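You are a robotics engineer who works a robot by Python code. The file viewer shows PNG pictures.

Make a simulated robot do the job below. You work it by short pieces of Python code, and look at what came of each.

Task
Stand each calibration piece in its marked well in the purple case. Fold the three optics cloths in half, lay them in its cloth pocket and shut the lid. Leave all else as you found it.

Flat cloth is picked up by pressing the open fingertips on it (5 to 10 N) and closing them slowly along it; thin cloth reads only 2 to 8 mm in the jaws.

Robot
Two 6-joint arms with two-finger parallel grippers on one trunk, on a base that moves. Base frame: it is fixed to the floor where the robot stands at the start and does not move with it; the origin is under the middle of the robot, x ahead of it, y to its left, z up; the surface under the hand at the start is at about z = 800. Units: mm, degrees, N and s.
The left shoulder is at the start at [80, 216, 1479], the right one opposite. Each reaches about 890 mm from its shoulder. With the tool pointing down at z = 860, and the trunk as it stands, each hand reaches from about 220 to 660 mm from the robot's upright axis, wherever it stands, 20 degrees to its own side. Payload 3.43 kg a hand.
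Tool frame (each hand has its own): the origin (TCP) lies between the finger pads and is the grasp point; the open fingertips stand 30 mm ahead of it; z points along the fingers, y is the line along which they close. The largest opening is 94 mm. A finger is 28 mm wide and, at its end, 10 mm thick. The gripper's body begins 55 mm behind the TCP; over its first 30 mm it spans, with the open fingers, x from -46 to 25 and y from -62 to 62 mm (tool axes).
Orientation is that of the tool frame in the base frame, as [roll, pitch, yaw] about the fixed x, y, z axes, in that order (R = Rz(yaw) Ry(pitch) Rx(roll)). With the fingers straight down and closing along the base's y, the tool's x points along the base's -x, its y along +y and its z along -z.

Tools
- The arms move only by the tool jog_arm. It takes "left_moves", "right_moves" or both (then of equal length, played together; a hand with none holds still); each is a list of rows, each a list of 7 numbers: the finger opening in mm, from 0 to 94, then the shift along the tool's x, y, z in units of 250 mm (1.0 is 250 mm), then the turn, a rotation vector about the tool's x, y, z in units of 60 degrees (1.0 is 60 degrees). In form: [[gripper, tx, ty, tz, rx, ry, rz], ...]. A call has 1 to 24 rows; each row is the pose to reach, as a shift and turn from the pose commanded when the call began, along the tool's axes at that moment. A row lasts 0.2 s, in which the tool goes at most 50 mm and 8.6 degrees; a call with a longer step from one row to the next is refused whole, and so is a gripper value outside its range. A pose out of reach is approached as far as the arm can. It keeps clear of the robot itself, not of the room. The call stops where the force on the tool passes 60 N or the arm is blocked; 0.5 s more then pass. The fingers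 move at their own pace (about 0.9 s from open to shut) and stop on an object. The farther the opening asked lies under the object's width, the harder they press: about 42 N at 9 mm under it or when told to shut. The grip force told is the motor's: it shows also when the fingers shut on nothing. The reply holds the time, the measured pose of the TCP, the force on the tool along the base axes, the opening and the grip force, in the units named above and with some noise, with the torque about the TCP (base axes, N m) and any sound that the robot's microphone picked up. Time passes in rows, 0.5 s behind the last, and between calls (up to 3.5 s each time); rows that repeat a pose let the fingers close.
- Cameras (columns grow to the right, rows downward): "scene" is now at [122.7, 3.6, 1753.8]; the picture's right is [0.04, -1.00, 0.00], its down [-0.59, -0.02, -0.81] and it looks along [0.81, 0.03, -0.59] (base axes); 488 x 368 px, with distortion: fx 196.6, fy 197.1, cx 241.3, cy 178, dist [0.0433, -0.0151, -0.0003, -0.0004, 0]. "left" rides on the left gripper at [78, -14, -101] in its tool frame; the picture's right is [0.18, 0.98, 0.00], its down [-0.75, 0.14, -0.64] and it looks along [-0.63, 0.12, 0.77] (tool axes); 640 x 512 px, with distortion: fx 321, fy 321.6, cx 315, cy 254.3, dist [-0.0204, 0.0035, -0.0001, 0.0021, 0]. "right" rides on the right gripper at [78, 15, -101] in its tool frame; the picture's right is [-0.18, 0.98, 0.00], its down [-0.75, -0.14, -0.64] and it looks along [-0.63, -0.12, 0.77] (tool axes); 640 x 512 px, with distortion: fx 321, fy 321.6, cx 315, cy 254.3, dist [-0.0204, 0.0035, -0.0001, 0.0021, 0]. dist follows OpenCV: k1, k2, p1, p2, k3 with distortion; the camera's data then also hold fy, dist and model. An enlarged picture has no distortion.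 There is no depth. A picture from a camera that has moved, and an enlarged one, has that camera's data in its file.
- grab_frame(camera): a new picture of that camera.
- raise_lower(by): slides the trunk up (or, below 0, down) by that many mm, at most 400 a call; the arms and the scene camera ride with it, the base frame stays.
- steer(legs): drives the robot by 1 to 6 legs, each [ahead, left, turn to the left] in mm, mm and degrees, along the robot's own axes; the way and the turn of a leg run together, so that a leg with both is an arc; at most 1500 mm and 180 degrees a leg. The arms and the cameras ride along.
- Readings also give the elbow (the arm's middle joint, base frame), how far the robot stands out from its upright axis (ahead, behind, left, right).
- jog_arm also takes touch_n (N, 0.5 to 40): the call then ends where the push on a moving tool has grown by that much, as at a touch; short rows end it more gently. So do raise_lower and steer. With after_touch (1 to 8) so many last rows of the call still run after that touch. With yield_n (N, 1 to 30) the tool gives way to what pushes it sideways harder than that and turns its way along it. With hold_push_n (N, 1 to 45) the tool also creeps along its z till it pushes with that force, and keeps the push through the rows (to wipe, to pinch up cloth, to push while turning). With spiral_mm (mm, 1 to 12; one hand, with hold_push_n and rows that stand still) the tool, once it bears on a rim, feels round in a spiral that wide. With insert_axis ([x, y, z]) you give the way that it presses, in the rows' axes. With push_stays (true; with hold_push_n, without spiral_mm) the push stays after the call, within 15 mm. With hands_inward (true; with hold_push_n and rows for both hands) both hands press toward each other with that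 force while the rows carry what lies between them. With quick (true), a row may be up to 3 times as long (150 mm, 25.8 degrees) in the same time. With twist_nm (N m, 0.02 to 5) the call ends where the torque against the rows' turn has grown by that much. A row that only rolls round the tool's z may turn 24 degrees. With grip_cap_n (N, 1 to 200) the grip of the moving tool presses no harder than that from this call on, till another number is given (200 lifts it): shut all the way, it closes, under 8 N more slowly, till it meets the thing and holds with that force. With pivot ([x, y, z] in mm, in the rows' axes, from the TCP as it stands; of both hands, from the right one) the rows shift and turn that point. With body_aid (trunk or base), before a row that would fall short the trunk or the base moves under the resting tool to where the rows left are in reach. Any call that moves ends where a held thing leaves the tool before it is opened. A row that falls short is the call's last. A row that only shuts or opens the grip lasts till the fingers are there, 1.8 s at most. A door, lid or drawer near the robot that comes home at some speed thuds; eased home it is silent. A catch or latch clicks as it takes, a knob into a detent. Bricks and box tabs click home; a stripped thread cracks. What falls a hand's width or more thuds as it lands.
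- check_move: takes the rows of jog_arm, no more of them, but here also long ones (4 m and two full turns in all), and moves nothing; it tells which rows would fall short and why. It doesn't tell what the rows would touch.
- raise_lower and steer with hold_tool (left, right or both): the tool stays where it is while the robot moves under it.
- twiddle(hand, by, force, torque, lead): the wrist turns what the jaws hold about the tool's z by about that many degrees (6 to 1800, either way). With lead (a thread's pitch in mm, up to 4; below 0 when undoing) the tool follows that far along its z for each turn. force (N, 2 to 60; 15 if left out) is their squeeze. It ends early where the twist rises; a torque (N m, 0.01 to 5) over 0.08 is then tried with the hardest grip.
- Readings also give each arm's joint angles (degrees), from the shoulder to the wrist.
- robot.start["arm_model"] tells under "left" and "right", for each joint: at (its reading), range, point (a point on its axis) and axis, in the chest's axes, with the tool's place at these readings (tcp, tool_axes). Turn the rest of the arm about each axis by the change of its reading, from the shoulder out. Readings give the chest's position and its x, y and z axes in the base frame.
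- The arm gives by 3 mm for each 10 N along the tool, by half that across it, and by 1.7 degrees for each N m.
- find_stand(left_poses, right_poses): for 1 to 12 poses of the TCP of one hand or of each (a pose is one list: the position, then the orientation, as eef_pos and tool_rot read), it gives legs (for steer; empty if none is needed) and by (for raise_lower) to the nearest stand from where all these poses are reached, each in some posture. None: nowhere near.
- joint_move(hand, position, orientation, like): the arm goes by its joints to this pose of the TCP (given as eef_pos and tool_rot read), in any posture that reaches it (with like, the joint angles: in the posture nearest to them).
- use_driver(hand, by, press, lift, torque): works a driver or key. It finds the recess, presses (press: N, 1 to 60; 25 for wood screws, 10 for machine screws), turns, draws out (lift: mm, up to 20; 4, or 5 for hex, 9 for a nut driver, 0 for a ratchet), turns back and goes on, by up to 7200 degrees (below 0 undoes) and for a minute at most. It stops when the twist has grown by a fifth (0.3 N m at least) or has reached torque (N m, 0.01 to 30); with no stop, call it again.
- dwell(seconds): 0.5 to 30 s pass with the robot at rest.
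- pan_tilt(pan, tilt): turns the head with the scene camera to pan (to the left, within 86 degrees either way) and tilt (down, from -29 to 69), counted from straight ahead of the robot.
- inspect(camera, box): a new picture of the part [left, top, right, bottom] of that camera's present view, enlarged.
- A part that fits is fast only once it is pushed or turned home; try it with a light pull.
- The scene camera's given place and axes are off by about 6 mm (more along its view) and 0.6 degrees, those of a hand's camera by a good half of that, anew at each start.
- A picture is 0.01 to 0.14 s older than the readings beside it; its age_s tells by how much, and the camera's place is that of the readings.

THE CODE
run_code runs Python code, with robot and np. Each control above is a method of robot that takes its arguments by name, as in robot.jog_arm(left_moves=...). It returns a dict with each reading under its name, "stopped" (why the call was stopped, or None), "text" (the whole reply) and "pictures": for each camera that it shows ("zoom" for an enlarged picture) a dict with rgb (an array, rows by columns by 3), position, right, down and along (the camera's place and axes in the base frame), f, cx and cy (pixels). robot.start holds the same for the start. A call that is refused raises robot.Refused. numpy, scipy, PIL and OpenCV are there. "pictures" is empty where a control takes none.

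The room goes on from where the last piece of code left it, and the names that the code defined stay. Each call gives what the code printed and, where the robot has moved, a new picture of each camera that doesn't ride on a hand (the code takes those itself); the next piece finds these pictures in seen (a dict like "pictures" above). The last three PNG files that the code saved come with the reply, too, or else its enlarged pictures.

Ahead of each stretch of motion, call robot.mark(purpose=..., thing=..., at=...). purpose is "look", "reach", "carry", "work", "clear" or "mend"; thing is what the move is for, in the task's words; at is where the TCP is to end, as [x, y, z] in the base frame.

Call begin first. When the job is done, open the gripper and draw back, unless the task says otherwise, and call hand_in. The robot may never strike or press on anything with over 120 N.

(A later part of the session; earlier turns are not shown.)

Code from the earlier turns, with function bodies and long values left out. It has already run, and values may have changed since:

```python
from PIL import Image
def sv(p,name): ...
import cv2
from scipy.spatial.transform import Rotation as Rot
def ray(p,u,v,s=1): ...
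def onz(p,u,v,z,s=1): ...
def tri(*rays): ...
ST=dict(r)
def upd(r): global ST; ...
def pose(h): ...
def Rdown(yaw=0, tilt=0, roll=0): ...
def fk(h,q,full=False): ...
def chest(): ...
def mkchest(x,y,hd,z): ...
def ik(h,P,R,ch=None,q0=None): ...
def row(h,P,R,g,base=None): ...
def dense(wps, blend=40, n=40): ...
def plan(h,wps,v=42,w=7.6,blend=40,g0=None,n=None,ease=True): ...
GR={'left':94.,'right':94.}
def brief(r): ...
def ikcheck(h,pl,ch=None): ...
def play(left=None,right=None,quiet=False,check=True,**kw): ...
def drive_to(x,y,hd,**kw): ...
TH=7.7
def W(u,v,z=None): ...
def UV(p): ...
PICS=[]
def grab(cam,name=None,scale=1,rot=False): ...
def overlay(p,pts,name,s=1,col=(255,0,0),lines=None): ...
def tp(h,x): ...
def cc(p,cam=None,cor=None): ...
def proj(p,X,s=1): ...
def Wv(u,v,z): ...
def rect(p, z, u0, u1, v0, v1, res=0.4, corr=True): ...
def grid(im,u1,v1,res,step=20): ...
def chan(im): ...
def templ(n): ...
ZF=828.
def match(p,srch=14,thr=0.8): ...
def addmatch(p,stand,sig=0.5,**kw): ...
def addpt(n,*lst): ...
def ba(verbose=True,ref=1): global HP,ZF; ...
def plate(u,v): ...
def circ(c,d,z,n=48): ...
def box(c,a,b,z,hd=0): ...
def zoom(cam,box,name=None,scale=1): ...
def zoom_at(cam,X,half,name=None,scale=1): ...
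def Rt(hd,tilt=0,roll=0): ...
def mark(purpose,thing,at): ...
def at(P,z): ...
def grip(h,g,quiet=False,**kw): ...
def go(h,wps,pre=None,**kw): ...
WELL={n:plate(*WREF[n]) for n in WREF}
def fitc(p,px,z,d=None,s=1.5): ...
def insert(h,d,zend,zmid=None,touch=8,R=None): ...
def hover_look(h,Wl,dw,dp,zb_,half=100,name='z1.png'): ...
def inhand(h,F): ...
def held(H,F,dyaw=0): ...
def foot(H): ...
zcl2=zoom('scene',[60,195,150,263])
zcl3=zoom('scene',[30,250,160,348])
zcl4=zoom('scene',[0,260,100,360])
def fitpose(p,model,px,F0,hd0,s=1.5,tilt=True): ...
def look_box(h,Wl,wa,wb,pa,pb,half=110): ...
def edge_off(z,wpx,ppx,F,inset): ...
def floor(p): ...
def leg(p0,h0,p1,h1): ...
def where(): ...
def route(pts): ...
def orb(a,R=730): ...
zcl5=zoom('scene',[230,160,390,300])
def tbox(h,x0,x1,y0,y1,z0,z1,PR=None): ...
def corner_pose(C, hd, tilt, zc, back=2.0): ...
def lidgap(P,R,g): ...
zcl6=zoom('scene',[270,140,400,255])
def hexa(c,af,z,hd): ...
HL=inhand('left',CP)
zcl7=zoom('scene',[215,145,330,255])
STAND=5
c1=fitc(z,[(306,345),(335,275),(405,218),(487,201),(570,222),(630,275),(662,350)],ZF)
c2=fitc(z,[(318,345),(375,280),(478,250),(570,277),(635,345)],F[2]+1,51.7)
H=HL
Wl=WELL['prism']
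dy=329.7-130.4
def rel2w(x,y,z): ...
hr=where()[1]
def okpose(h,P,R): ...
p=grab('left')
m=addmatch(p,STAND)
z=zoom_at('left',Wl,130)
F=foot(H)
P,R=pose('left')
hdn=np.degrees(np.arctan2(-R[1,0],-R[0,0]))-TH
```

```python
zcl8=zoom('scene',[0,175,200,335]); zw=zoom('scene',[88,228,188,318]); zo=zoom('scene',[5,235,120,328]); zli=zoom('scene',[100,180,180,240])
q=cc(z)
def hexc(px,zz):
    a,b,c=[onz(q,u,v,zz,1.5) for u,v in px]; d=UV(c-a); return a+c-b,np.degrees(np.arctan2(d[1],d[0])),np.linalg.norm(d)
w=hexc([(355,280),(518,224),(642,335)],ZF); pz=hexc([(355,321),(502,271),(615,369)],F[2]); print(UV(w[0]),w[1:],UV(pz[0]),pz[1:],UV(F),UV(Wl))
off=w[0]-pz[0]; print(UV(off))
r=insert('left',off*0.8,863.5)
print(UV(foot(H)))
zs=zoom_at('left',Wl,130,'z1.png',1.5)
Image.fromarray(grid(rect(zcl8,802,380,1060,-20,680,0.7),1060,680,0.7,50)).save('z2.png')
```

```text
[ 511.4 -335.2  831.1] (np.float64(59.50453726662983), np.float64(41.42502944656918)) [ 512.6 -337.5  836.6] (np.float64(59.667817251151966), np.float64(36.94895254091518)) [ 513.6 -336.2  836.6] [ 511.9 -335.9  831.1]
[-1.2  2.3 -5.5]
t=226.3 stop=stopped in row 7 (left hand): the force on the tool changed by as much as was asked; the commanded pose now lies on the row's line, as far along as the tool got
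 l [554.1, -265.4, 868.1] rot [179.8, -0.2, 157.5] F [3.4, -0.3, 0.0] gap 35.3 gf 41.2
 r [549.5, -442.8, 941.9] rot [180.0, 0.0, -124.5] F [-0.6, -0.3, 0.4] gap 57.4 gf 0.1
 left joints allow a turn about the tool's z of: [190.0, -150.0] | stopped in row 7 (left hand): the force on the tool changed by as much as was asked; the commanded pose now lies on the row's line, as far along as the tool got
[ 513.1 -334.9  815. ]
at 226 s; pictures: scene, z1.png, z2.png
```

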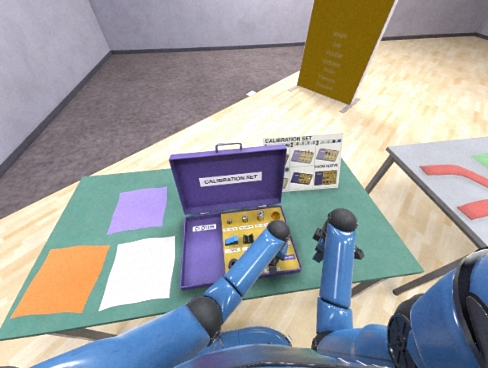

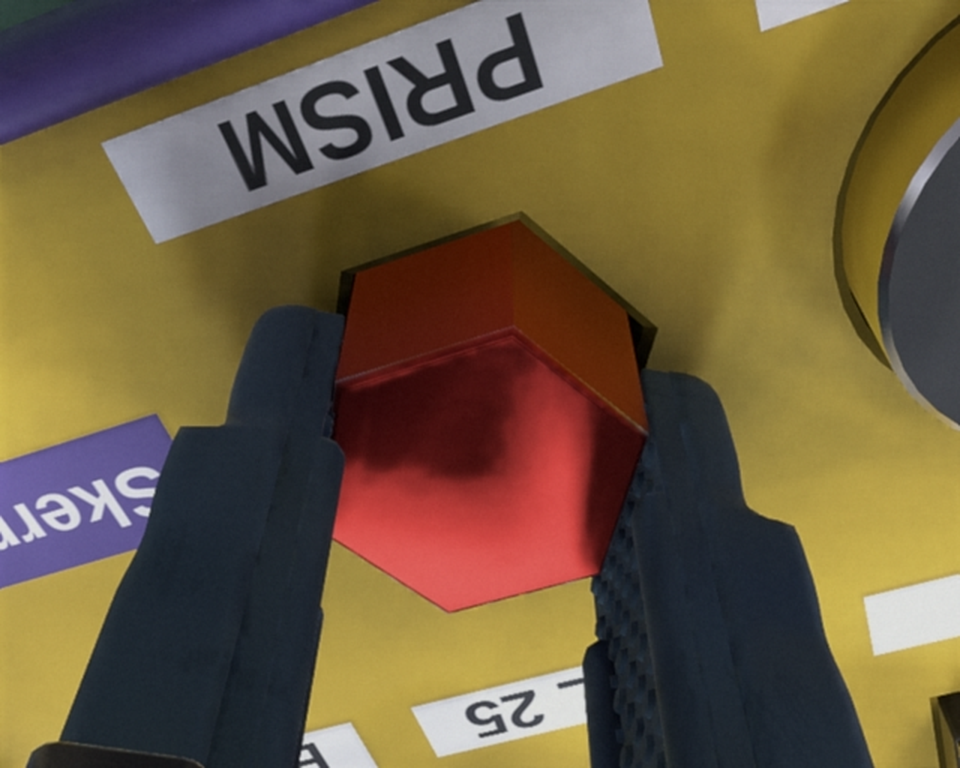

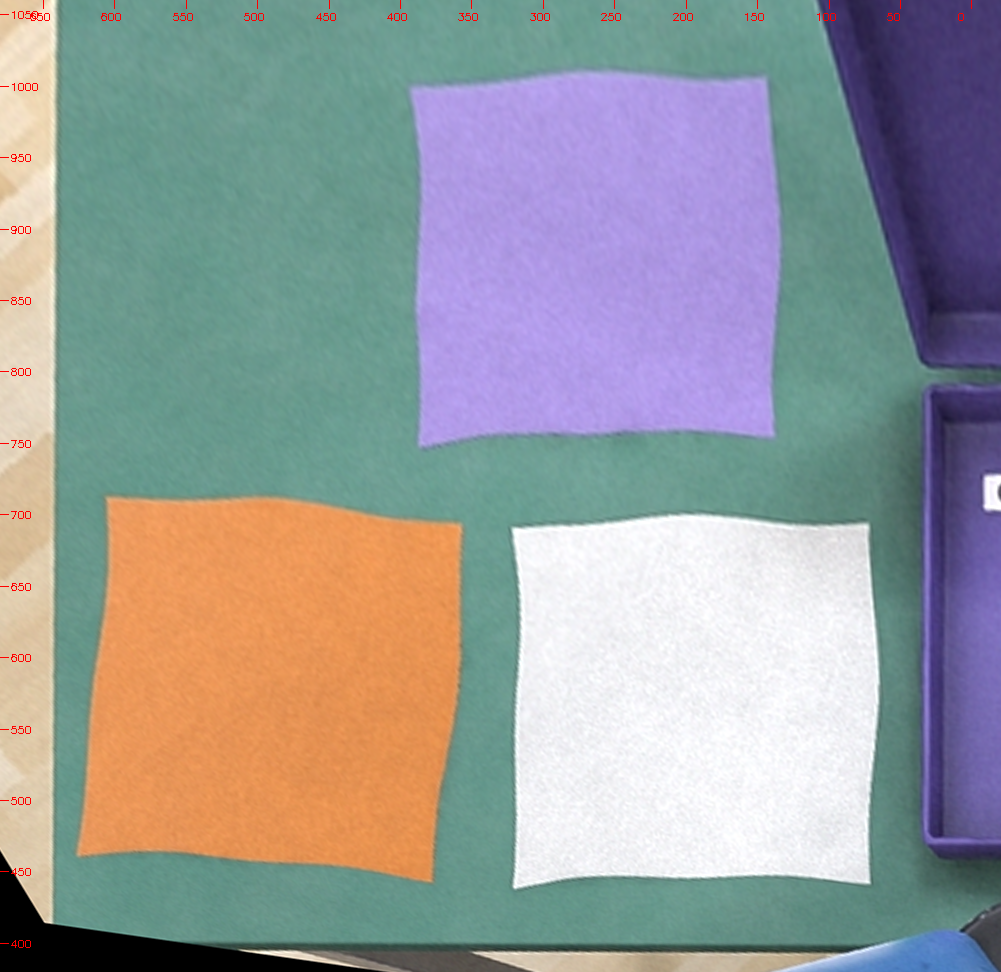

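```python
def seg(im,kind):
    f=cv2.GaussianBlur(im,(0,0),1.0).astype(int); R_,G_,B_=f[...,0],f[...,1],f[...,2]
    if kind=='white': m=(R_>0.88*G_)&(B_>0.88*G_)&(G_>0.9*B_)&(G_>0.85*R_)&(G_>130)
    elif kind=='orange': m=(R_>G_+5)&(G_>B_+15)&(R_>120)
    else: m=(B_>G_+22)&(G_>110)
    n,lab,st,_=cv2.connectedComponentsWithStats(m.astype(np.uint8)); return lab==(1+np.argmax(st[1:,4]))
def cloth_meas(p,kind,b,res=0.5,z=802.5):
    m=seg(rect(p,z,*b,res),kind); ys,xs=np.nonzero(m); U=b[1]-ys*res; V=b[3]-xs*res
    (cu,cv_),(a_,b_),ang=cv2.minAreaRect(np.c_[U,V].astype(np.float32))
    return U,V,m
CB_={'white':(415,725,45,340),'orange':(420,735,340,638),'lilac':(725,1035,110,415)}
CL={}
for k,p in (('white',zw),('orange',zo),('lilac',zli),('white',zcl7),('orange',zcl7),('lilac',zcl6),('white',zcl3),('lilac',zcl2),('orange',zcl4)):
    U,V,m=cloth_meas(p,k,CB_[k]); vs=[V.mean()+d for d in(-103,0,103)]
    print(k,'centre %.1f %.1f area %.0f'%(U.mean(),V.mean(),np.sqrt(m.sum()*.25)),[ '%.1f (%.0f)'%((U[abs(V-v)<6].max()+U[abs(V-v)<6].min())/2,np.ptp(U[abs(V-v)<6])) for v in vs],'v edges',V[abs(U-U.mean())<10].min(),V[abs(U-U.mean())<10].max())
def arm(h,P,R,st):
    u,v,hd,zs=st; c,s=np.cos(np.radians(hd)),np.sin(np.radians(hd)); sg=1 if h=='left' else -1
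    S=np.array([u+c*79.6-s*sg*215.7,v+s*79.6+c*sg*215.7,zs]); P=UV(P); zt=UV(R[:,2]); Wc=P-205*zt
    d=Wc-S; hz=np.hypot(d[0],d[1]); D=np.linalg.norm(d); az=np.arctan2(d[1],d[0]); L1,L2=364.3,319.7
    Dc=min(D,683.9); p1=np.arctan2(d[2],hz)-np.arccos((L1*L1+Dc*Dc-L2*L2)/(2*L1*Dc)); e=np.array([np.cos(az),np.sin(az),0]); E=S+L1*(np.cos(p1)*e+[0,0,np.sin(p1)])
    p2=np.arctan2(Wc[2]-E[2],(Wc-E)@e)+np.radians(6.64); wa=np.degrees(np.arccos((np.cos(p2)*e+[0,0,np.sin(p2)])@zt))
    azr=((np.degrees(az)-hd+180)%360-180)*sg
    cam=P+UV(R@np.array([78,-14*sg,-101.]))
    caps=[(S,E,58),(E,Wc,47),(Wc,P-70*zt,48),(cam,cam+.01,24)]
    return dict(m=[(678-D)/3,114-wa,azr+55,100-azr,(hz-130)/5],caps=caps)
TT=np.linspace(0,1,9)[:,None]
def capd(a,b):
    A=a[0]+(a[1]-a[0])*TT; d=b[1]-b[0]; t=np.clip((A-b[0])@d/(d@d),0,1)[:,None]
    return np.linalg.norm(A-(b[0]+t*d),axis=1).min()-a[2]-b[2]
def margin(pairs,st,full=False):
    out=[]
    for (PL,RL),(PR,RR) in pairs:
        a,b=arm('left',PL,RL,st),arm('right',PR,RR,st)
        out.append(a['m']+b['m']+[(min(capd(x,y) for x in a['caps'] for y in b['caps'])-15)/3])
    out=np.array(out); return out if full else out.min()
def pair(u,v,ztip,yaw,d=206,roll=0):
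    # yaw: heading of both hands, which is also the direction from the right to the left hand
    R=Rt(yaw,0,roll); e=W(np.cos(np.radians(yaw)),np.sin(np.radians(yaw)),0); M=W(u,v,ztip)-30*R[:,2]
    return (M+e*d/2,R),(M-e*d/2,R)
print('roll dir',UV(Rt(0,0,15)[:,2]))
lay=[pair(610,50,935,5),pair(610,5,915,0),pair(610,-60,880,0,roll=8),pair(610,-105,814,0,roll=15),pair(610,-125,830,0,roll=15)]
pickw=[pair(568,191,801,90),pair(568,191,930,90),pair(590,140,935,55),pair(600,90,935,25)]
for nm,ps in (('lay',lay),('white+lay',pickw+lay)):
    res=sorted([(margin(ps,(u,v,hd,zs)),u,v,hd,zs) for u in(180,205) for v in range(40,261,20) for hd in range(-45,1,5) for zs in(1400,1415,1430,1445)],reverse=True)
    print(nm,[(round(float(a[0]),1),)+a[1:] for a in res[:6]]); print(margin(ps,res[0][1:],True))
```

```text
white centre 569.6 193.3 area 249 ['567.5 (250)', '572.2 (254)', '566.2 (250)'] v edges 64.5 318.5
orange centre 580.7 487.8 area 250 ['568.8 (254)', '583.8 (256)', '587.0 (248)'] v edges 357.5 615.0
lilac centre 879.6 262.0 area 250 ['879.2 (250)', '882.2 (254)', '873.8 (252)'] v edges 133.0 387.0
white centre 572.5 195.7 area 250 ['570.8 (250)', '575.2 (254)', '568.8 (250)'] v edges 67.0 321.0
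orange centre 583.6 490.6 area 251 ['571.5 (253)', '586.0 (256)', '590.5 (250)'] v edges 360.0 618.0
Traceback (most recent call last):
  File "code70", line 16, in <module>
    print(k,'centre %.1f %.1f area %.0f'%(U.mean(),V.mean(),np.sqrt(m.sum()*.25)),[ '%.1f (%.0f)'%((U[abs(V-v)<6].max()+U[abs(V-v)<6].min())/2,np.ptp(U[abs(V-v)<6])) for v in vs],'v edges',V[abs(U-U.mean())<10].min(),V[abs(U-U.mean())<10].max())
                                                                                                    ~~~~~~~~~~~~~~~~~^^
ValueError: zero-size array to reduction operation maximum which has no identity
at 226 s; pictures: none, as the robot has not moved
```

```python
def cloth_print(k,p):
    U,V,m=cloth_meas(p,k,CB_[k]); vs=[V.mean()+d for d in(-103,0,103)]
    print(k,'centre %.1f %.1f area %.0f'%(U.mean(),V.mean(),np.sqrt(m.sum()*.25)),[ '%.1f (%.0f)'%((U[abs(V-v)<6].max()+U[abs(V-v)<6].min())/2,np.ptp(U[abs(V-v)<6])) for v in vs],'v edges',V[abs(U-U.mean())<10].min(),V[abs(U-U.mean())<10].max())
for k,p in (('white',zcl3),('lilac',zcl2),('orange',zcl4),('lilac',zcl5),('orange',zcl5)):
    try: cloth_print(k,p)
    except Exception as ex: print(k,'hidden')
def arm(h,P,R,st):
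    u,v,hd,zs=st; c,s=np.cos(np.radians(hd)),np.sin(np.radians(hd)); sg=1 if h=='left' else -1
    S=np.array([u+c*79.6-s*sg*215.7,v+s*79.6+c*sg*215.7,zs]); P=UV(P); zt=UV(R[:,2]); Wc=P-205*zt
    d=Wc-S; hz=np.hypot(d[0],d[1]); D=np.linalg.norm(d); az=np.arctan2(d[1],d[0]); L1,L2=364.3,319.7
    Dc=min(D,683.9); p1=np.arctan2(d[2],hz)-np.arccos((L1*L1+Dc*Dc-L2*L2)/(2*L1*Dc)); e=np.array([np.cos(az),np.sin(az),0]); E=S+L1*(np.cos(p1)*e+[0,0,np.sin(p1)])
    p2=np.arctan2(Wc[2]-E[2],(Wc-E)@e)+np.radians(6.64); wa=np.degrees(np.arccos((np.cos(p2)*e+[0,0,np.sin(p2)])@zt))
    azr=((np.degrees(az)-hd+180)%360-180)*sg
    cam=P+UV(R@np.array([78,-14*sg,-101.]))
    caps=[(S,E,58),(E,Wc,47),(Wc,P-70*zt,48),(cam,cam+.01,24)]
    return dict(m=[(678-D)/3,114-wa,azr+55,100-azr,(hz-130)/5],caps=caps)
TT=np.linspace(0,1,9)[:,None]
def capd(a,b):
    A=a[0]+(a[1]-a[0])*TT; d=b[1]-b[0]; t=np.clip((A-b[0])@d/(d@d),0,1)[:,None]
    return np.linalg.norm(A-(b[0]+t*d),axis=1).min()-a[2]-b[2]
def margin(pairs,st,full=False):
    out=[]
    for (PL,RL),(PR,RR) in pairs:
        a,b=arm('left',PL,RL,st),arm('right',PR,RR,st)
        if not full and min(a['m']+b['m'])<-8: return min(a['m']+b['m'])
        out.append(a['m']+b['m']+[(min(capd(x,y) for x in a['caps'] for y in b['caps'])-15)/3])
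    out=np.array(out); return out if full else out.min()
def pair(u,v,ztip,yaw,d=206,roll=0):
    R=Rt(yaw,0,roll); e=W(np.cos(np.radians(yaw)),np.sin(np.radians(yaw)),0); M=W(u,v,ztip)-30*R[:,2]
    return (M+e*d/2,R),(M-e*d/2,R)
print('roll dir',UV(Rt(0,0,15)[:,2]))
lay=[pair(610,50,935,5),pair(610,5,915,0),pair(610,-60,880,0,roll=8),pair(610,-105,814,0,roll=15),pair(610,-125,830,0,roll=15)]
pickw=[pair(568,191,801,90),pair(568,191,930,90),pair(590,140,935,55),pair(600,90,935,25)]
for nm,ps in (('lay',lay),('white+lay',pickw+lay)):
    res=sorted([(margin(ps,(u,v,hd,zs)),u,v,hd,zs) for u in(180,205) for v in range(40,261,20) for hd in range(-45,1,5) for zs in(1400,1415,1430,1445)],reverse=True)
    print(nm,[(round(float(a[0]),1),)+a[1:] for a in res[:6]]); print(margin(ps,res[0][1:],True))
```

```text
white centre 571.6 194.7 area 247 ['577.2 (230)', '572.2 (254)', '566.0 (250)'] v edges 64.5 318.0
lilac centre 879.4 261.8 area 250 ['879.2 (250)', '882.0 (254)', '874.0 (251)'] v edges 132.5 386.5
orange centre 591.6 472.4 area 232 ['580.5 (227)', '582.8 (254)', '631.2 (158)'] v edges 357.0 600.5
lilac centre 881.7 262.5 area 251 ['881.5 (252)', '884.0 (256)', '876.0 (253)'] v edges 133.0 388.5
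orange centre 582.4 488.6 area 251 ['570.5 (254)', '585.2 (256)', '588.8 (250)'] v edges 358.0 616.0
roll dir [ 0.   0.3 -1. ]
lay [(0.6, 205, 160, -40, 1445), (0.4, 180, 100, -30, 1430), (0.2, 180, 180, -45, 1430), (0.1, 205, 180, -45, 1445), (-0.1, 205, 140, -35, 1430), (-0.3, 205, 200, -45, 1430)]
[[ 70.8   2.3  60.1  94.9  49.1  66.3   2.9   0.6 154.4  52.5   7.4]
 [ 57.8   7.1  53.9 101.1  55.9  64.4   6.1   5.8 149.2  50.9   8.5]
 [ 31.6  12.1  45.1 109.9  69.8  57.4  11.9  20.5 134.5  50.3  13.9]
 [  1.9  30.5  40.  115.   81.4  37.6  21.9  31.1 123.9  53.   13.9]
 [  0.6  30.5  38.8 116.2  84.7  40.   18.6  33.8 121.2  54.2  13.9]]
white+lay [(-0.7, 205, 60, -20, 1445), (-1.4, 205, 120, -30, 1445), (-1.4, 205, 120, -30, 1430), (-1.5, 205, 180, -40, 1430), (-1.6, 205, 100, -25, 1430), (-1.6, 180, 140, -35, 1430)]
[[ 70.8  27.6  90.3  64.7  18.5  24.7  29.9  -0.5 155.5  62.9  13.9]
 [106.8   4.1  90.3  64.7  18.5  50.9   6.5  -0.5 155.5  62.9  13.9]
 [ 91.4   1.2  72.8  82.2  33.1  65.4   3.    0.2 154.8  53.1  13.9]
 [ 76.4   1.7  58.3  96.7  44.9  72.2   2.1  -0.7 155.7  48.1   9. ]
 [ 64.2   3.2  48.8 106.2  54.   72.9   2.1   0.  155.   47.6  -0.6]
 [ 53.    8.   42.3 112.7  59.4  73.9   5.2   4.8 150.2  43.6   0.8]
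 [ 29.6  13.5  32.6 122.4  71.3  74.4  13.7  20.6 134.4  36.1   9.6]
 [  1.5  32.   26.9 128.1  81.7  58.1  24.7  34.2 120.8  34.2  13.9]
 [  0.6  31.5  25.5 129.5  84.8  62.2  21.   38.  117.   34.3  13.9]]
at 226 s; pictures: none, as the robot has not moved
```

```python
lay=[pair(608,50,928,8),pair(608,5,912,0),pair(608,-60,880,0,roll=8),pair(608,-103,814,0,roll=14),pair(608,-122,830,0,roll=14)]
pickw=[pair(569,191,801,90),pair(569,191,925,90),pair(590,140,928,55),pair(600,90,928,28)]
res=sorted([(margin(pickw+lay,(u,v,hd,zs)),u,v,hd,zs) for u in(195,205) for v in range(40,121,10) for hd in range(-28,-13,2) for zs in(1425,1432,1440)],reverse=True)
print([(round(float(a[0]),1),)+a[1:] for a in res[:8]])
SW=res[0][1:]
def xfer(P,R,st,z=None):
    # the pose that, held now, becomes (P,R) once the robot stands at st
    p,h=where(); a=np.radians(h-st[2]); M=np.array([[np.cos(a),-np.sin(a)],[np.sin(a),np.cos(a)]])
    d=p+M@(UV(P)[:2]-np.array(st[:2])); return W(d[0],d[1],P[2] if z is None else z),Rot.from_euler('z',a).as_matrix()@R
def both(wl,wr,**k):
    k0={a:b for a,b in k.items() if a!='n'}
    n=k.get('n') or max(len(plan('left',wl,**k0)),len(plan('right',wr,**k0)))
    return plan('left',wl,n=n,**k0),plan('right',wr,n=n,**k0)
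P,R=pose('left')
mark('clear','prism',at(P,925))
grip('left',45,quiet=True)
(PL,RL),(PR,RR)=pair(569,191,900,90)
mark('reach','white optics cloth',at(PL,831))
pl,pr=both([(at(P,925),R,45),(*xfer(PL,RL,SW,912),45)],[(*xfer(PR,RR,SW,912),45)],blend=30,v=44,w=8.2)
print(len(pl),margin([(a[:2],b[:2]) for a,b in zip(pl,pr)],(*where()[0],where()[1],1409),True).min(0))
play(left=pl,right=pr)
```

```text
[(1.0, 205, 60, -18, 1440), (0.7, 205, 70, -20, 1440), (0.3, 205, 80, -22, 1440), (0.2, 195, 60, -20, 1440), (0.2, 205, 120, -28, 1432), (0.2, 205, 110, -26, 1432), (0.1, 205, 100, -24, 1432), (0.1, 195, 100, -26, 1432)]
20 [30.4  2.7  4.4 68.4 17.5 50.3 -1.1  1.  78.4 29.7  9.3]
Traceback (most recent call last):
  File "code72", line 22, in <module>
    play(left=pl,right=pr)
    ~~~~^^^^^^^^^^^^^^^^^^
  File "code9", line 58, in play
    if 'every row is in reach' not in t: raise RuntimeError(t)
                                         ^^^^^^^^^^^^^^^^^^^^^
RuntimeError: left hand would fall short: row 19, 20 (row 19: the arm would meet the robot's body; short by 16.0 mm and 4.0 degrees; no clear posture reaches the last pose from here; it does with the base 0.0 mm ahead and 100.0 to the left; it does with the tool turned by [14.0, 7.0, 0.0] degrees about the base axes; with body_aid the robot looks for a place from which the rows are in reach)
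at 227 s; pictures: scene
```

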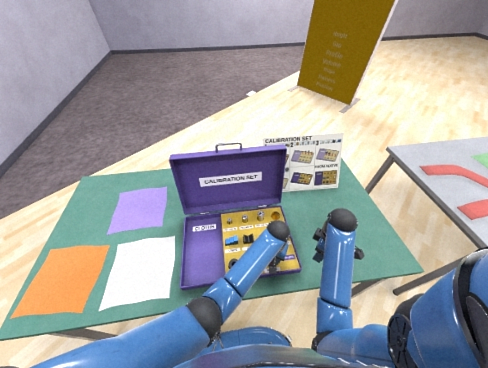

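```python
hr=where()[1]
for zz in (830,920):
    print('z',zz,'cols y = 100..600')
    for x in (200,240,280,320,360):
        print(x,' '.join(okpose('left',rel2w(x,y,zz),Rt(hr+100)) for y in range(100,601,50)))
st=(0,0,0,1409)
for x,y,zz in ((273,336,912),(280,300,920),(280,400,920),(320,400,920),(240,300,830),(240,400,830)):
    print(x,y,zz,arm('left',W(x,y,zz),Rt(100),st)['caps'][1][0])
```

```text
z 830 cols y = 100..600
200 . . . B B B B B B B B
240 . . . . B B B B B B .
280 . . . . . B . . . . .
320 . . . . . . . . . . .
360 . . . . . . . . . . .
z 920 cols y = 100..600
200 . . . B B B B B B B B
240 . . . . B B B B B B .
280 . . . . . B . . . . .
320 . . . . . . . . . . .
360 . . . . . . . . . . .
273 336 912 [   6.7  170.3 1055. ]
280 300 920 [  -8.   178.8 1057.3]
280 400 920 [  51.9  190.2 1046.7]
320 400 920 [  74.4  211.7 1044.8]
240 300 830 [ -41.2  152.2 1071.2]
240 400 830 [  30.4  159.2 1052.5]
at 227 s; pictures: scene
```

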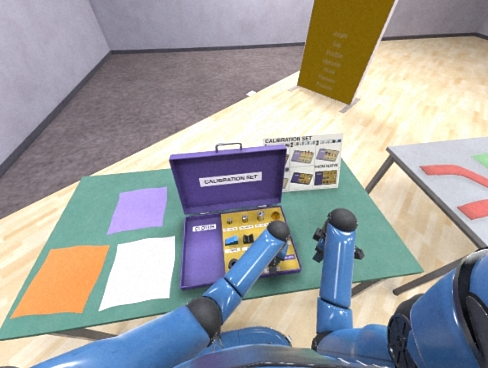

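```python
_arm=arm
def arm(h,P,R,st):
    a=_arm(h,P,R,st); u,v,hd,zs=st; c,s=np.cos(np.radians(hd)),np.sin(np.radians(hd)); E=a['caps'][1][0]-[u,v,0]
    ex,ey=c*E[0]+s*E[1],(-s*E[0]+c*E[1])*(1 if h=='left' else -1)
    a['m'][4]=min(a['m'][4],max(ey-184,ex-110)/3); return a
res=sorted([(margin(pickw+lay,(u,v,hd,zs)),u,v,hd,zs) for u in(150,170,190,205) for v in range(20,201,15) for hd in range(-42,-9,3) for zs in(1410,1425,1440)],reverse=True)
print([(round(float(a[0]),1),)+a[1:] for a in res[:8]]); print(margin(pickw+lay,res[0][1:],True))
res=sorted([(margin(lay,(u,v,hd,zs)),u,v,hd,zs) for u in(170,190,205) for v in range(20,201,15) for hd in range(-42,-9,3) for zs in(1410,1425,1440)],reverse=True)
print([(round(float(a[0]),1),)+a[1:] for a in res[:8]])
```

```text
[(-1.2, 190, 50, -15, 1425), (-1.2, 205, 50, -12, 1425), (-1.3, 205, 65, -15, 1425), (-1.4, 205, 35, -12, 1440), (-1.4, 170, 65, -21, 1425), (-1.4, 205, 35, -12, 1425), (-1.9, 205, 50, -15, 1440), (-2.0, 190, 65, -18, 1425)]
[[ 71.4  22.9  82.9  72.1   0.3  28.6  26.2   3.3 151.7  16.8  13.9]
 [104.   -0.   82.9  72.1   2.4  52.9   4.1   3.3 151.7  17.8  13.9]
 [ 86.4  -1.2  67.7  87.3  12.3  67.5   0.8   3.7 151.3   8.7  13.9]
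 [ 71.8   0.2  54.9 100.1  15.2  74.7  -0.2   3.5 151.5   3.5  10.3]
 [ 59.8   2.2  45.9 109.1  28.   76.3  -0.4   4.  151.    2.5   0.4]
 [ 48.9   6.7  39.1 115.9  34.3  77.9   2.1   8.  147.    1.2  -0.8]
 [ 26.7  12.5  29.6 125.4  47.1  80.2  10.4  23.6 131.4  12.1   7.6]
 [  1.   31.7  24.3 130.7  65.8  64.9  21.9  36.3 118.7  13.2  13.9]
 [  0.2  31.3  23.  132.   68.5  69.3  18.2  40.  115.   12.8  13.9]]
[(1.4, 205, 170, -42, 1440), (1.4, 190, 140, -36, 1440), (1.4, 190, 125, -33, 1440), (1.3, 190, 155, -39, 1440), (1.3, 190, 110, -30, 1440), (1.3, 205, 155, -39, 1440), (1.3, 190, 170, -42, 1440), (1.2, 190, 95, -27, 1440)]
at 227 s; pictures: none, as the robot has not moved
```

```python
SL=(190,125,-33,1440)
def relpair(pr_,s_from,s_to):
    out=[]; a=np.radians(s_to[2]-s_from[2]); M=np.array([[np.cos(a),-np.sin(a)],[np.sin(a),np.cos(a)]])
    for P,R in pr_:
        d=np.array(s_to[:2])+M@(UV(P)[:2]-np.array(s_from[:2])); out.append((W(d[0],d[1],P[2]),Rot.from_euler('z',a).as_matrix()@R))
    return out
pk=[pair(569,191,801,90),pair(569,191,920,90)]
res=sorted([(margin(pk,(u,v,hd,1440)),u,v,hd) for u in(110,130,150,170,190) for v in range(60,201,20) for hd in range(-30,1,5)],reverse=True)
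print([(round(float(a[0]),1),)+a[1:] for a in res[:25]])
SW=(150,125,-12,1440); print(margin(pk,SW,True))
(PL,RL),(PR,RR)=pair(569,191,900,90)
P,R=pose('left')
mark('reach','white optics cloth',at(PL,831))
pl,pr=both([(at(P,925),R,45),(*xfer(PL,RL,SW,915),45)],[(*xfer(PR,RR,SW,915),45)],blend=30,v=44,w=8.2)
print(len(pl),margin([(a[:2],b[:2]) for a,b in zip(pl,pr)],(*where()[0],where()[1],1409),True).min(0))
play(left=pl,right=pr)
r=upd(robot.raise_lower(by=31))
route([SW[:3]])
r=upd(robot.pan_tilt(pan=8,tilt=52))
grab('left','z1.png',1.2); grab('right','z2.png',1.2)
zs=zoom_at('scene',W(600,-230,830),75,'z3.png',2)
```

```text
[(4.9, 190, 200, -25), (4.7, 110, 200, 0), (4.7, 110, 180, 0), (4.5, 190, 160, -20), (4.5, 110, 160, 0), (4.4, 190, 180, -20), (4.4, 110, 140, 0), (4.3, 170, 180, -25), (4.3, 110, 120, 0), (4.2, 110, 100, 0), (4.2, 110, 60, 0), (4.2, 110, 80, 0), (4.2, 110, 200, -5), (4.1, 190, 200, -20), (4.1, 170, 200, -25), (4.1, 190, 120, -15), (4.0, 130, 200, 0), (4.0, 130, 180, 0), (4.0, 190, 140, -15), (4.0, 110, 180, -5), (4.0, 190, 100, -15), (3.9, 170, 140, -20), (3.9, 190, 160, -15), (3.8, 130, 160, 0), (3.8, 110, 160, -5)]
[[ 58.8  24.6  62.1  92.9   9.8  29.2  27.9  16.7 138.3  20.3  13.9]
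 [ 88.7   3.   62.1  92.9  10.1  53.9   6.5  16.7 138.3  20.3  13.9]]
20 [30.3  3.   4.3 92.9  3.  53.2 -1.1 16.7 78.2  5.  10.1]
t=231.3 stop=None
 l [478.6, 147.5, 914.3] rot [-179.9, -0.3, -70.4] F [0.6, -0.5, -1.7] gap 45.6 gf 0.2
 r [548.5, -46.7, 914.9] rot [180.0, -0.1, -70.5] F [0.8, -1.0, 1.4] gap 45.2 gf 0.0
 left joints allow a turn about the tool's z of: [260.0, -70.0] | right joints allow a turn about the tool's z of: [230.0, -100.0]
t=234.9 stop=None
 l [526.0, 367.6, 945.8] rot [-179.9, -0.2, -82.8] F [1.3, 0.3, -0.9] gap 45.6 gf 0.0
 r [553.1, 163.0, 946.1] rot [180.0, 0.0, -82.8] F [0.0, 0.2, 0.8] gap 45.2 gf 0.1
(array([150.9, 127.5]), np.float64(-12.23668461680176))
at 236 s; pictures: scene, z1.png, z2.png, z3.png
```

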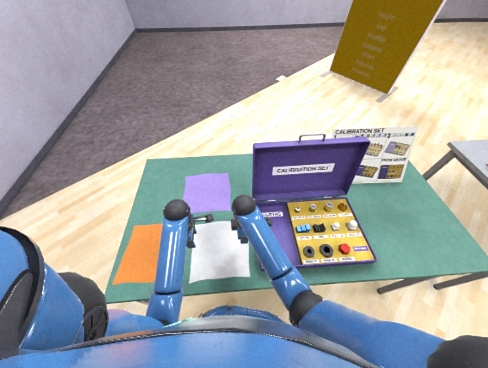

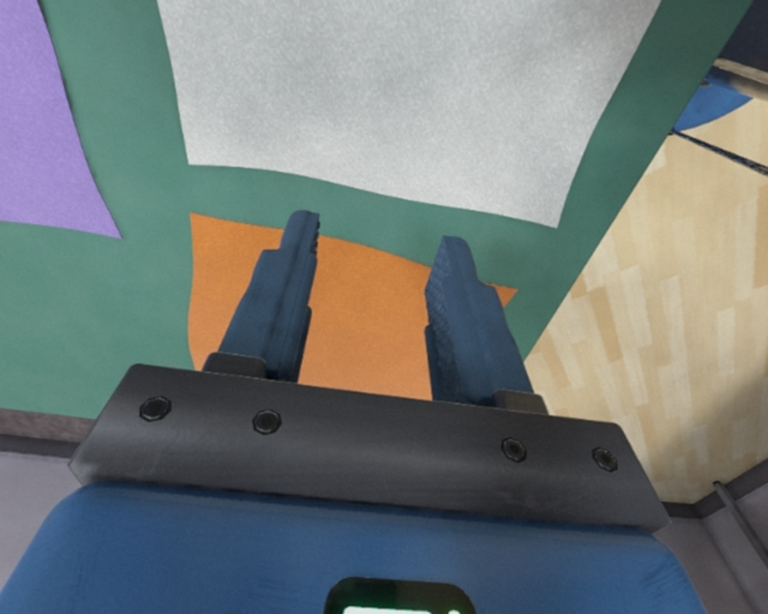

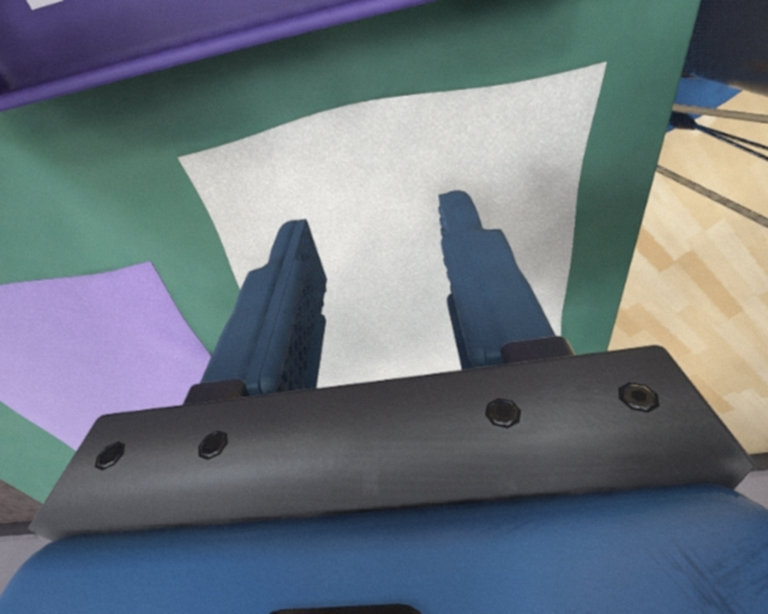

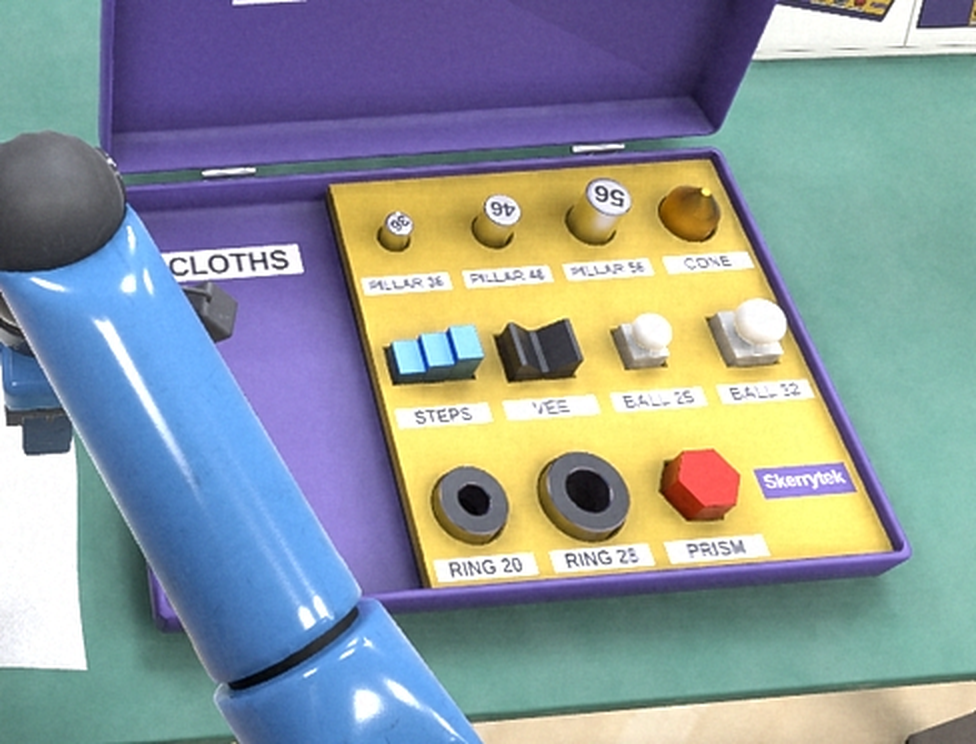

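```python
pL,pR=PICS[-2],PICS[-1]
cs=[UV(onz(cc(p),u,v,803,1.2)) for p,u,v in((pL,189,164),(pL,557,228),(pR,178,157),(pR,606,62),(pL,365,189),(pR,400,97))]; print(cs)
ul=(cs[0][0]+cs[1][0])/2+1; ur=(cs[2][0]+cs[3][0])/2+1; print(ul,ur)
def pinch(L,R_,zt=806,g=45,f=7):
    e=UV(L-R_); yaw=np.degrees(np.arctan2(e[1],e[0])); Rr=Rt(yaw)
    pl,pr=both([(at(L,zt+50),Rr,g),(at(L,zt+30),Rr,g)],[(at(R_,zt+50),Rr,g),(at(R_,zt+30),Rr,g)],v=32,blend=12)
    play(left=pl,right=pr)
    gs=[g]*5+list(np.linspace(g,0,11)[1:])+[0,0]
    rows=[[float(a),0,0,0,0,0,0] for a in gs]
    r=upd(robot.jog_arm(left_moves=rows,right_moves=rows,hold_push_n=f)); GR['left']=GR['right']=0.; brief(r); return r
Lp=W(ul,cs[4][1]-22,803); Rp=W(ur,cs[5][1]+22,803); print(UV(Lp),UV(Rp))
mark('reach','white optics cloth',at(Lp,832))
pinch(Lp,Rp)
grab('left','z1.png',1.2); grab('right','z2.png',1.2)
zs=zoom_at('scene',W(570,190,810),60,'z3.png',2)
```

```text
[array([687.1, 320.7, 803. ]), array([435.7, 320.7, 803. ]), array([693.1,  71.4, 803. ]), array([442.6,  70.9, 803. ]), array([573.6, 317.1, 803. ]), array([553.6,  66.2, 803. ])]
562.4098382523908 568.8369006233714
[562.4 295.1 803. ] [568.8  88.2 803. ]
t=238.1 stop=None
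 l [517.8, 367.6, 836.2] rot [180.0, 0.1, -80.6] F [0.0, 0.3, 1.1] gap 45.6 gf 0.1
 r [551.8, 163.1, 836.1] rot [-179.8, -0.2, -80.7] F [0.5, 1.4, 0.2] gap 45.2 gf 0.1
 left joints allow a turn about the tool's z of: [270.0, -70.0] | right joints allow a turn about the tool's z of: [230.0, -100.0]
t=244.1 stop=None
 l [517.6, 367.5, 831.2] rot [-179.9, -0.1, -80.5] F [0.3, 0.5, 8.2] gap 1.5 gf 42.0
 r [552.1, 163.0, 831.3] rot [-179.9, 0.2, -80.7] F [-0.6, 2.0, 6.6] gap 1.9 gf 41.5
 left joints allow a turn about the tool's z of: [270.0, -70.0] | right joints allow a turn about the tool's z of: [230.0, -100.0]
at 244 s; pictures: scene, z1.png, z2.png, z3.png
```

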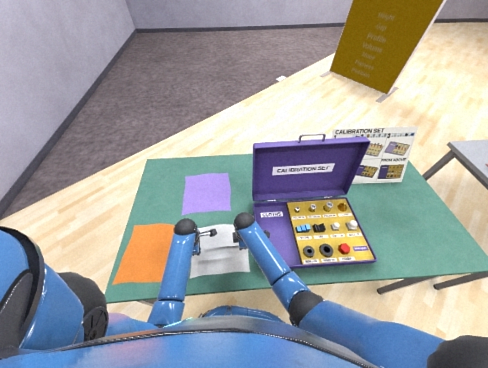

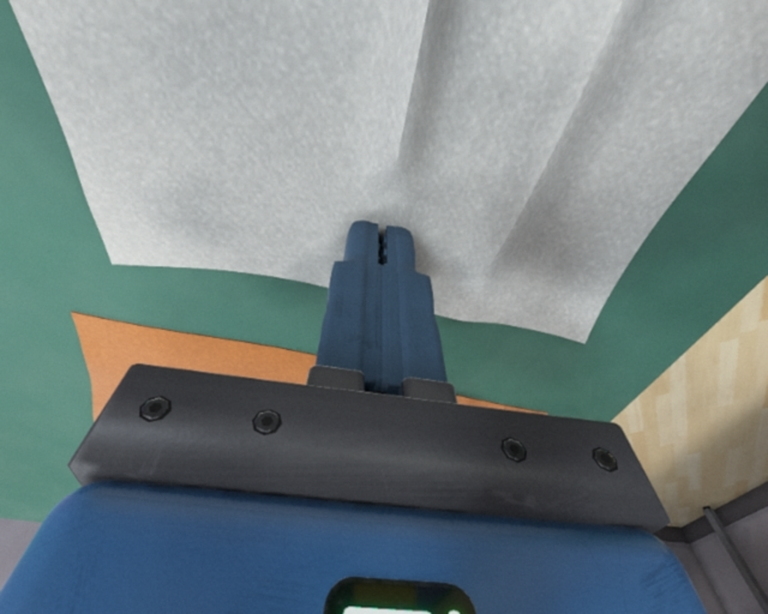

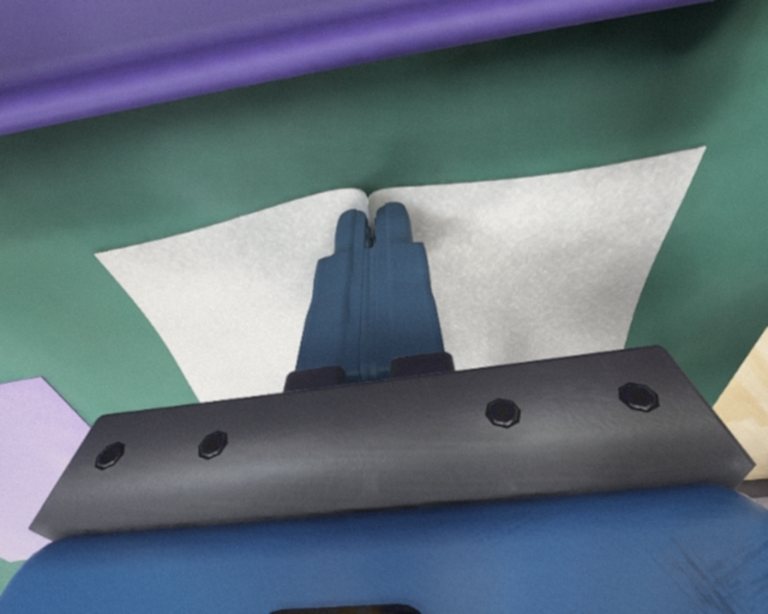

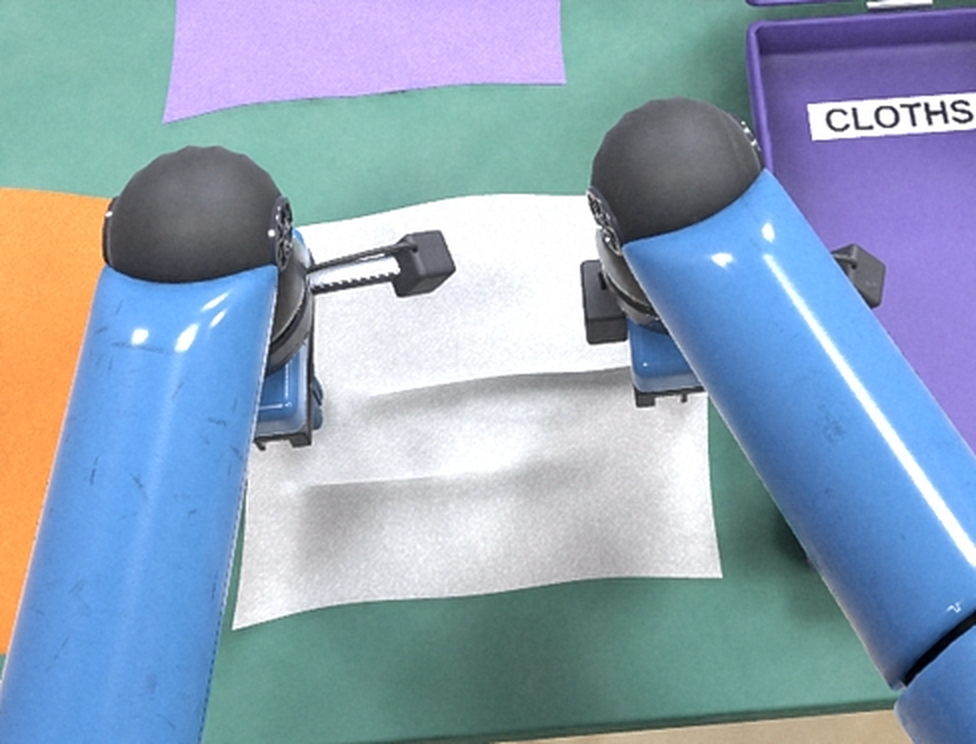

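```python
pL,pR=PICS[-2],PICS[-1]
print([UV(onz(cc(p),u,v,803,1.2)) for p,u,v in((pL,112,264),(pL,585,343),(pR,95,254),(pR,706,147))])
a=zoom('left',[255,140,385,244],'z1.png',1.5); b=zoom('right',[245,125,375,229],'z2.png',1.5)
```

```text
[array([665.6, 322.4, 803. ]), array([452.6, 320.2, 803. ]), array([678. ,  74.3, 803. ]), array([461.7,  69.8, 803. ])]
at 244 s; pictures: z1.png, z2.png
```

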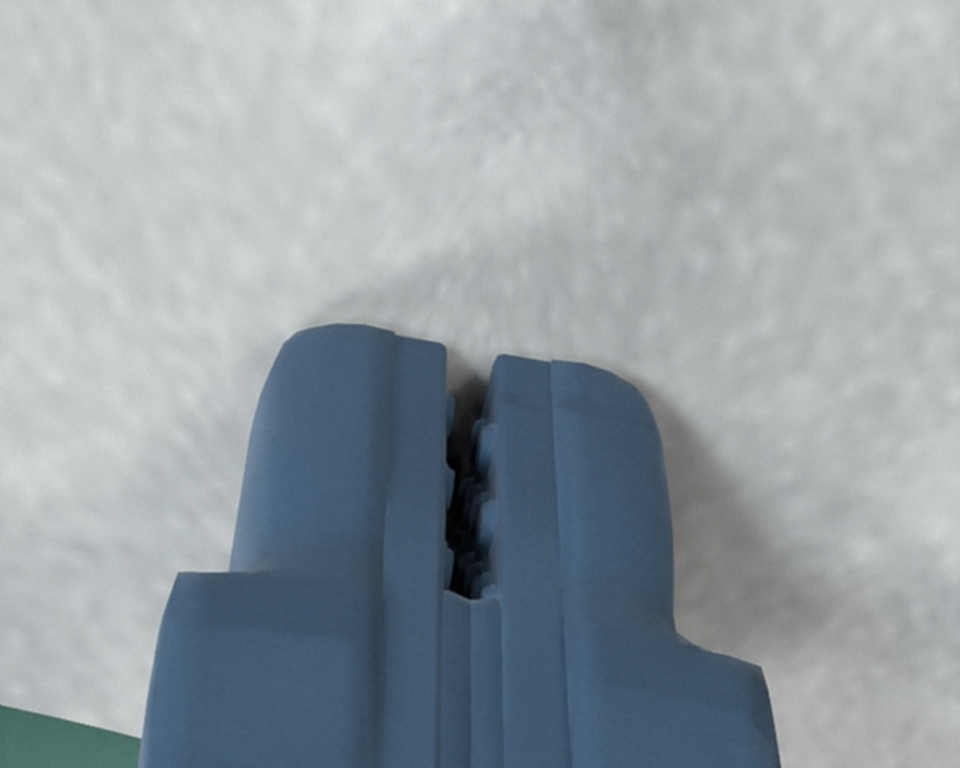

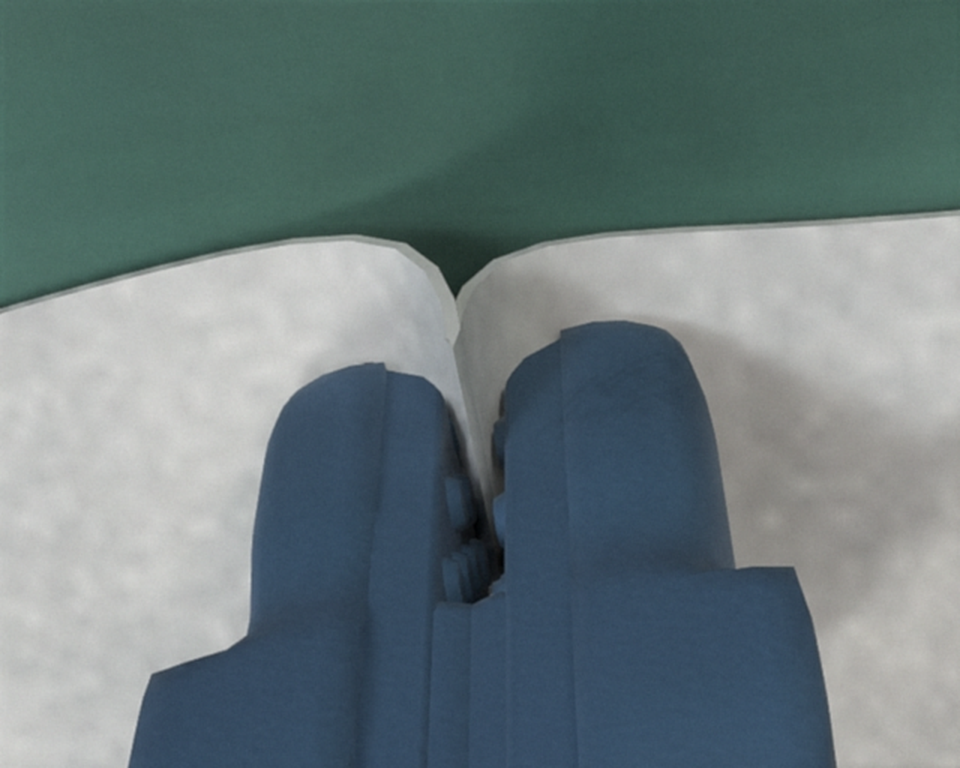

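```python
def now_pair():
    (PL,RL),(PR,RR)=pose('left'),pose('right'); a,b=UV(PL+30*RL[:,2]),UV(PR+30*RR[:,2]); m=(a+b)/2; e=a-b
    return [m[0],m[1],m[2],np.degrees(np.arctan2(e[1],e[0])),np.hypot(e[0],e[1]),0.]
def pair_plan(keys,g=0,v=34,w=7.5,smooth=0.45,start=None,n=None):
    # keys: rows of (u,v,ztip,yaw,d,roll[,grip]); both hands move as one rigid pair
    K=np.array([list(start or now_pair())+[GR['left']]]+[list(k)+[g]*(7-len(k)) for k in keys],float); m=len(K)-1
    ts=np.linspace(0,m,60*m+1); X=np.array([np.interp(ts,np.arange(m+1),K[:,j]) for j in range(7)]).T
    k=int(60*smooth)|1; pad=k//2; Xp=np.r_[2*X[0]-X[pad:0:-1],X,2*X[-1]-X[-2:-pad-2:-1]]
    X=np.array([np.convolve(Xp[:,j],np.ones(k)/k,'valid') for j in range(7)]).T
    ps=[pair(x[0],x[1],x[2],x[3],x[4],x[5]) for x in X]
    d=np.array([max(np.linalg.norm(a[0][0]-b[0][0]),np.linalg.norm(a[1][0]-b[1][0])) for a,b in zip(ps[1:],ps[:-1])]); a=np.hypot(np.diff(X[:,3]),np.diff(X[:,5]))
    c=np.r_[0,np.cumsum(np.maximum(np.maximum(d/v,a/w),1e-6))]; N=n or int(np.ceil(c[-1]+1.7)); st=np.ones(N)
    if N>=4: st[0]=.5; st[-1]=.25; st[-2]=.65
    s=np.cumsum(st)/st.sum()*c[-1]; Y=np.array([np.interp(s,c,X[:,j]) for j in range(7)]).T
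    ps=[pair(*y[:6]) for y in Y]
    return [(*p[0],y[6]) for p,y in zip(ps,Y)],[(*p[1],y[6]) for p,y in zip(ps,Y)]
k0=now_pair(); print(k0)
mark('work','fold the white optics cloth in half',pair(k0[0],k0[1],925,k0[3])[0][0])
pl,pr=pair_plan([(k0[0],k0[1],922,k0[3],k0[4],0)],v=22)
play(left=pl,right=pr)
grab('left','z1.png',1.2); grab('right','z2.png',1.2)
zs=zoom_at('scene',W(570,190,860),60,'z3.png',2)
```

```text
[np.float64(565.6188971369776), np.float64(191.22350808094302), np.float64(801.2501599238612), np.float64(91.87602740296126), np.float64(207.23283461180975), 0.0]
t=246.1 stop=None
 l [518.2, 367.4, 949.2] rot [-179.9, -0.1, -80.5] F [0.6, -0.4, -1.4] gap 1.5 gf 41.9
 r [552.3, 163.8, 948.8] rot [-179.9, -0.3, -80.2] F [2.1, 0.6, -1.2] gap 1.9 gf 41.8
 left joints allow a turn about the tool's z of: [270.0, -70.0] | right joints allow a turn about the tool's z of: [230.0, -100.0]
at 247 s; pictures: scene, z1.png, z2.png, z3.png
```

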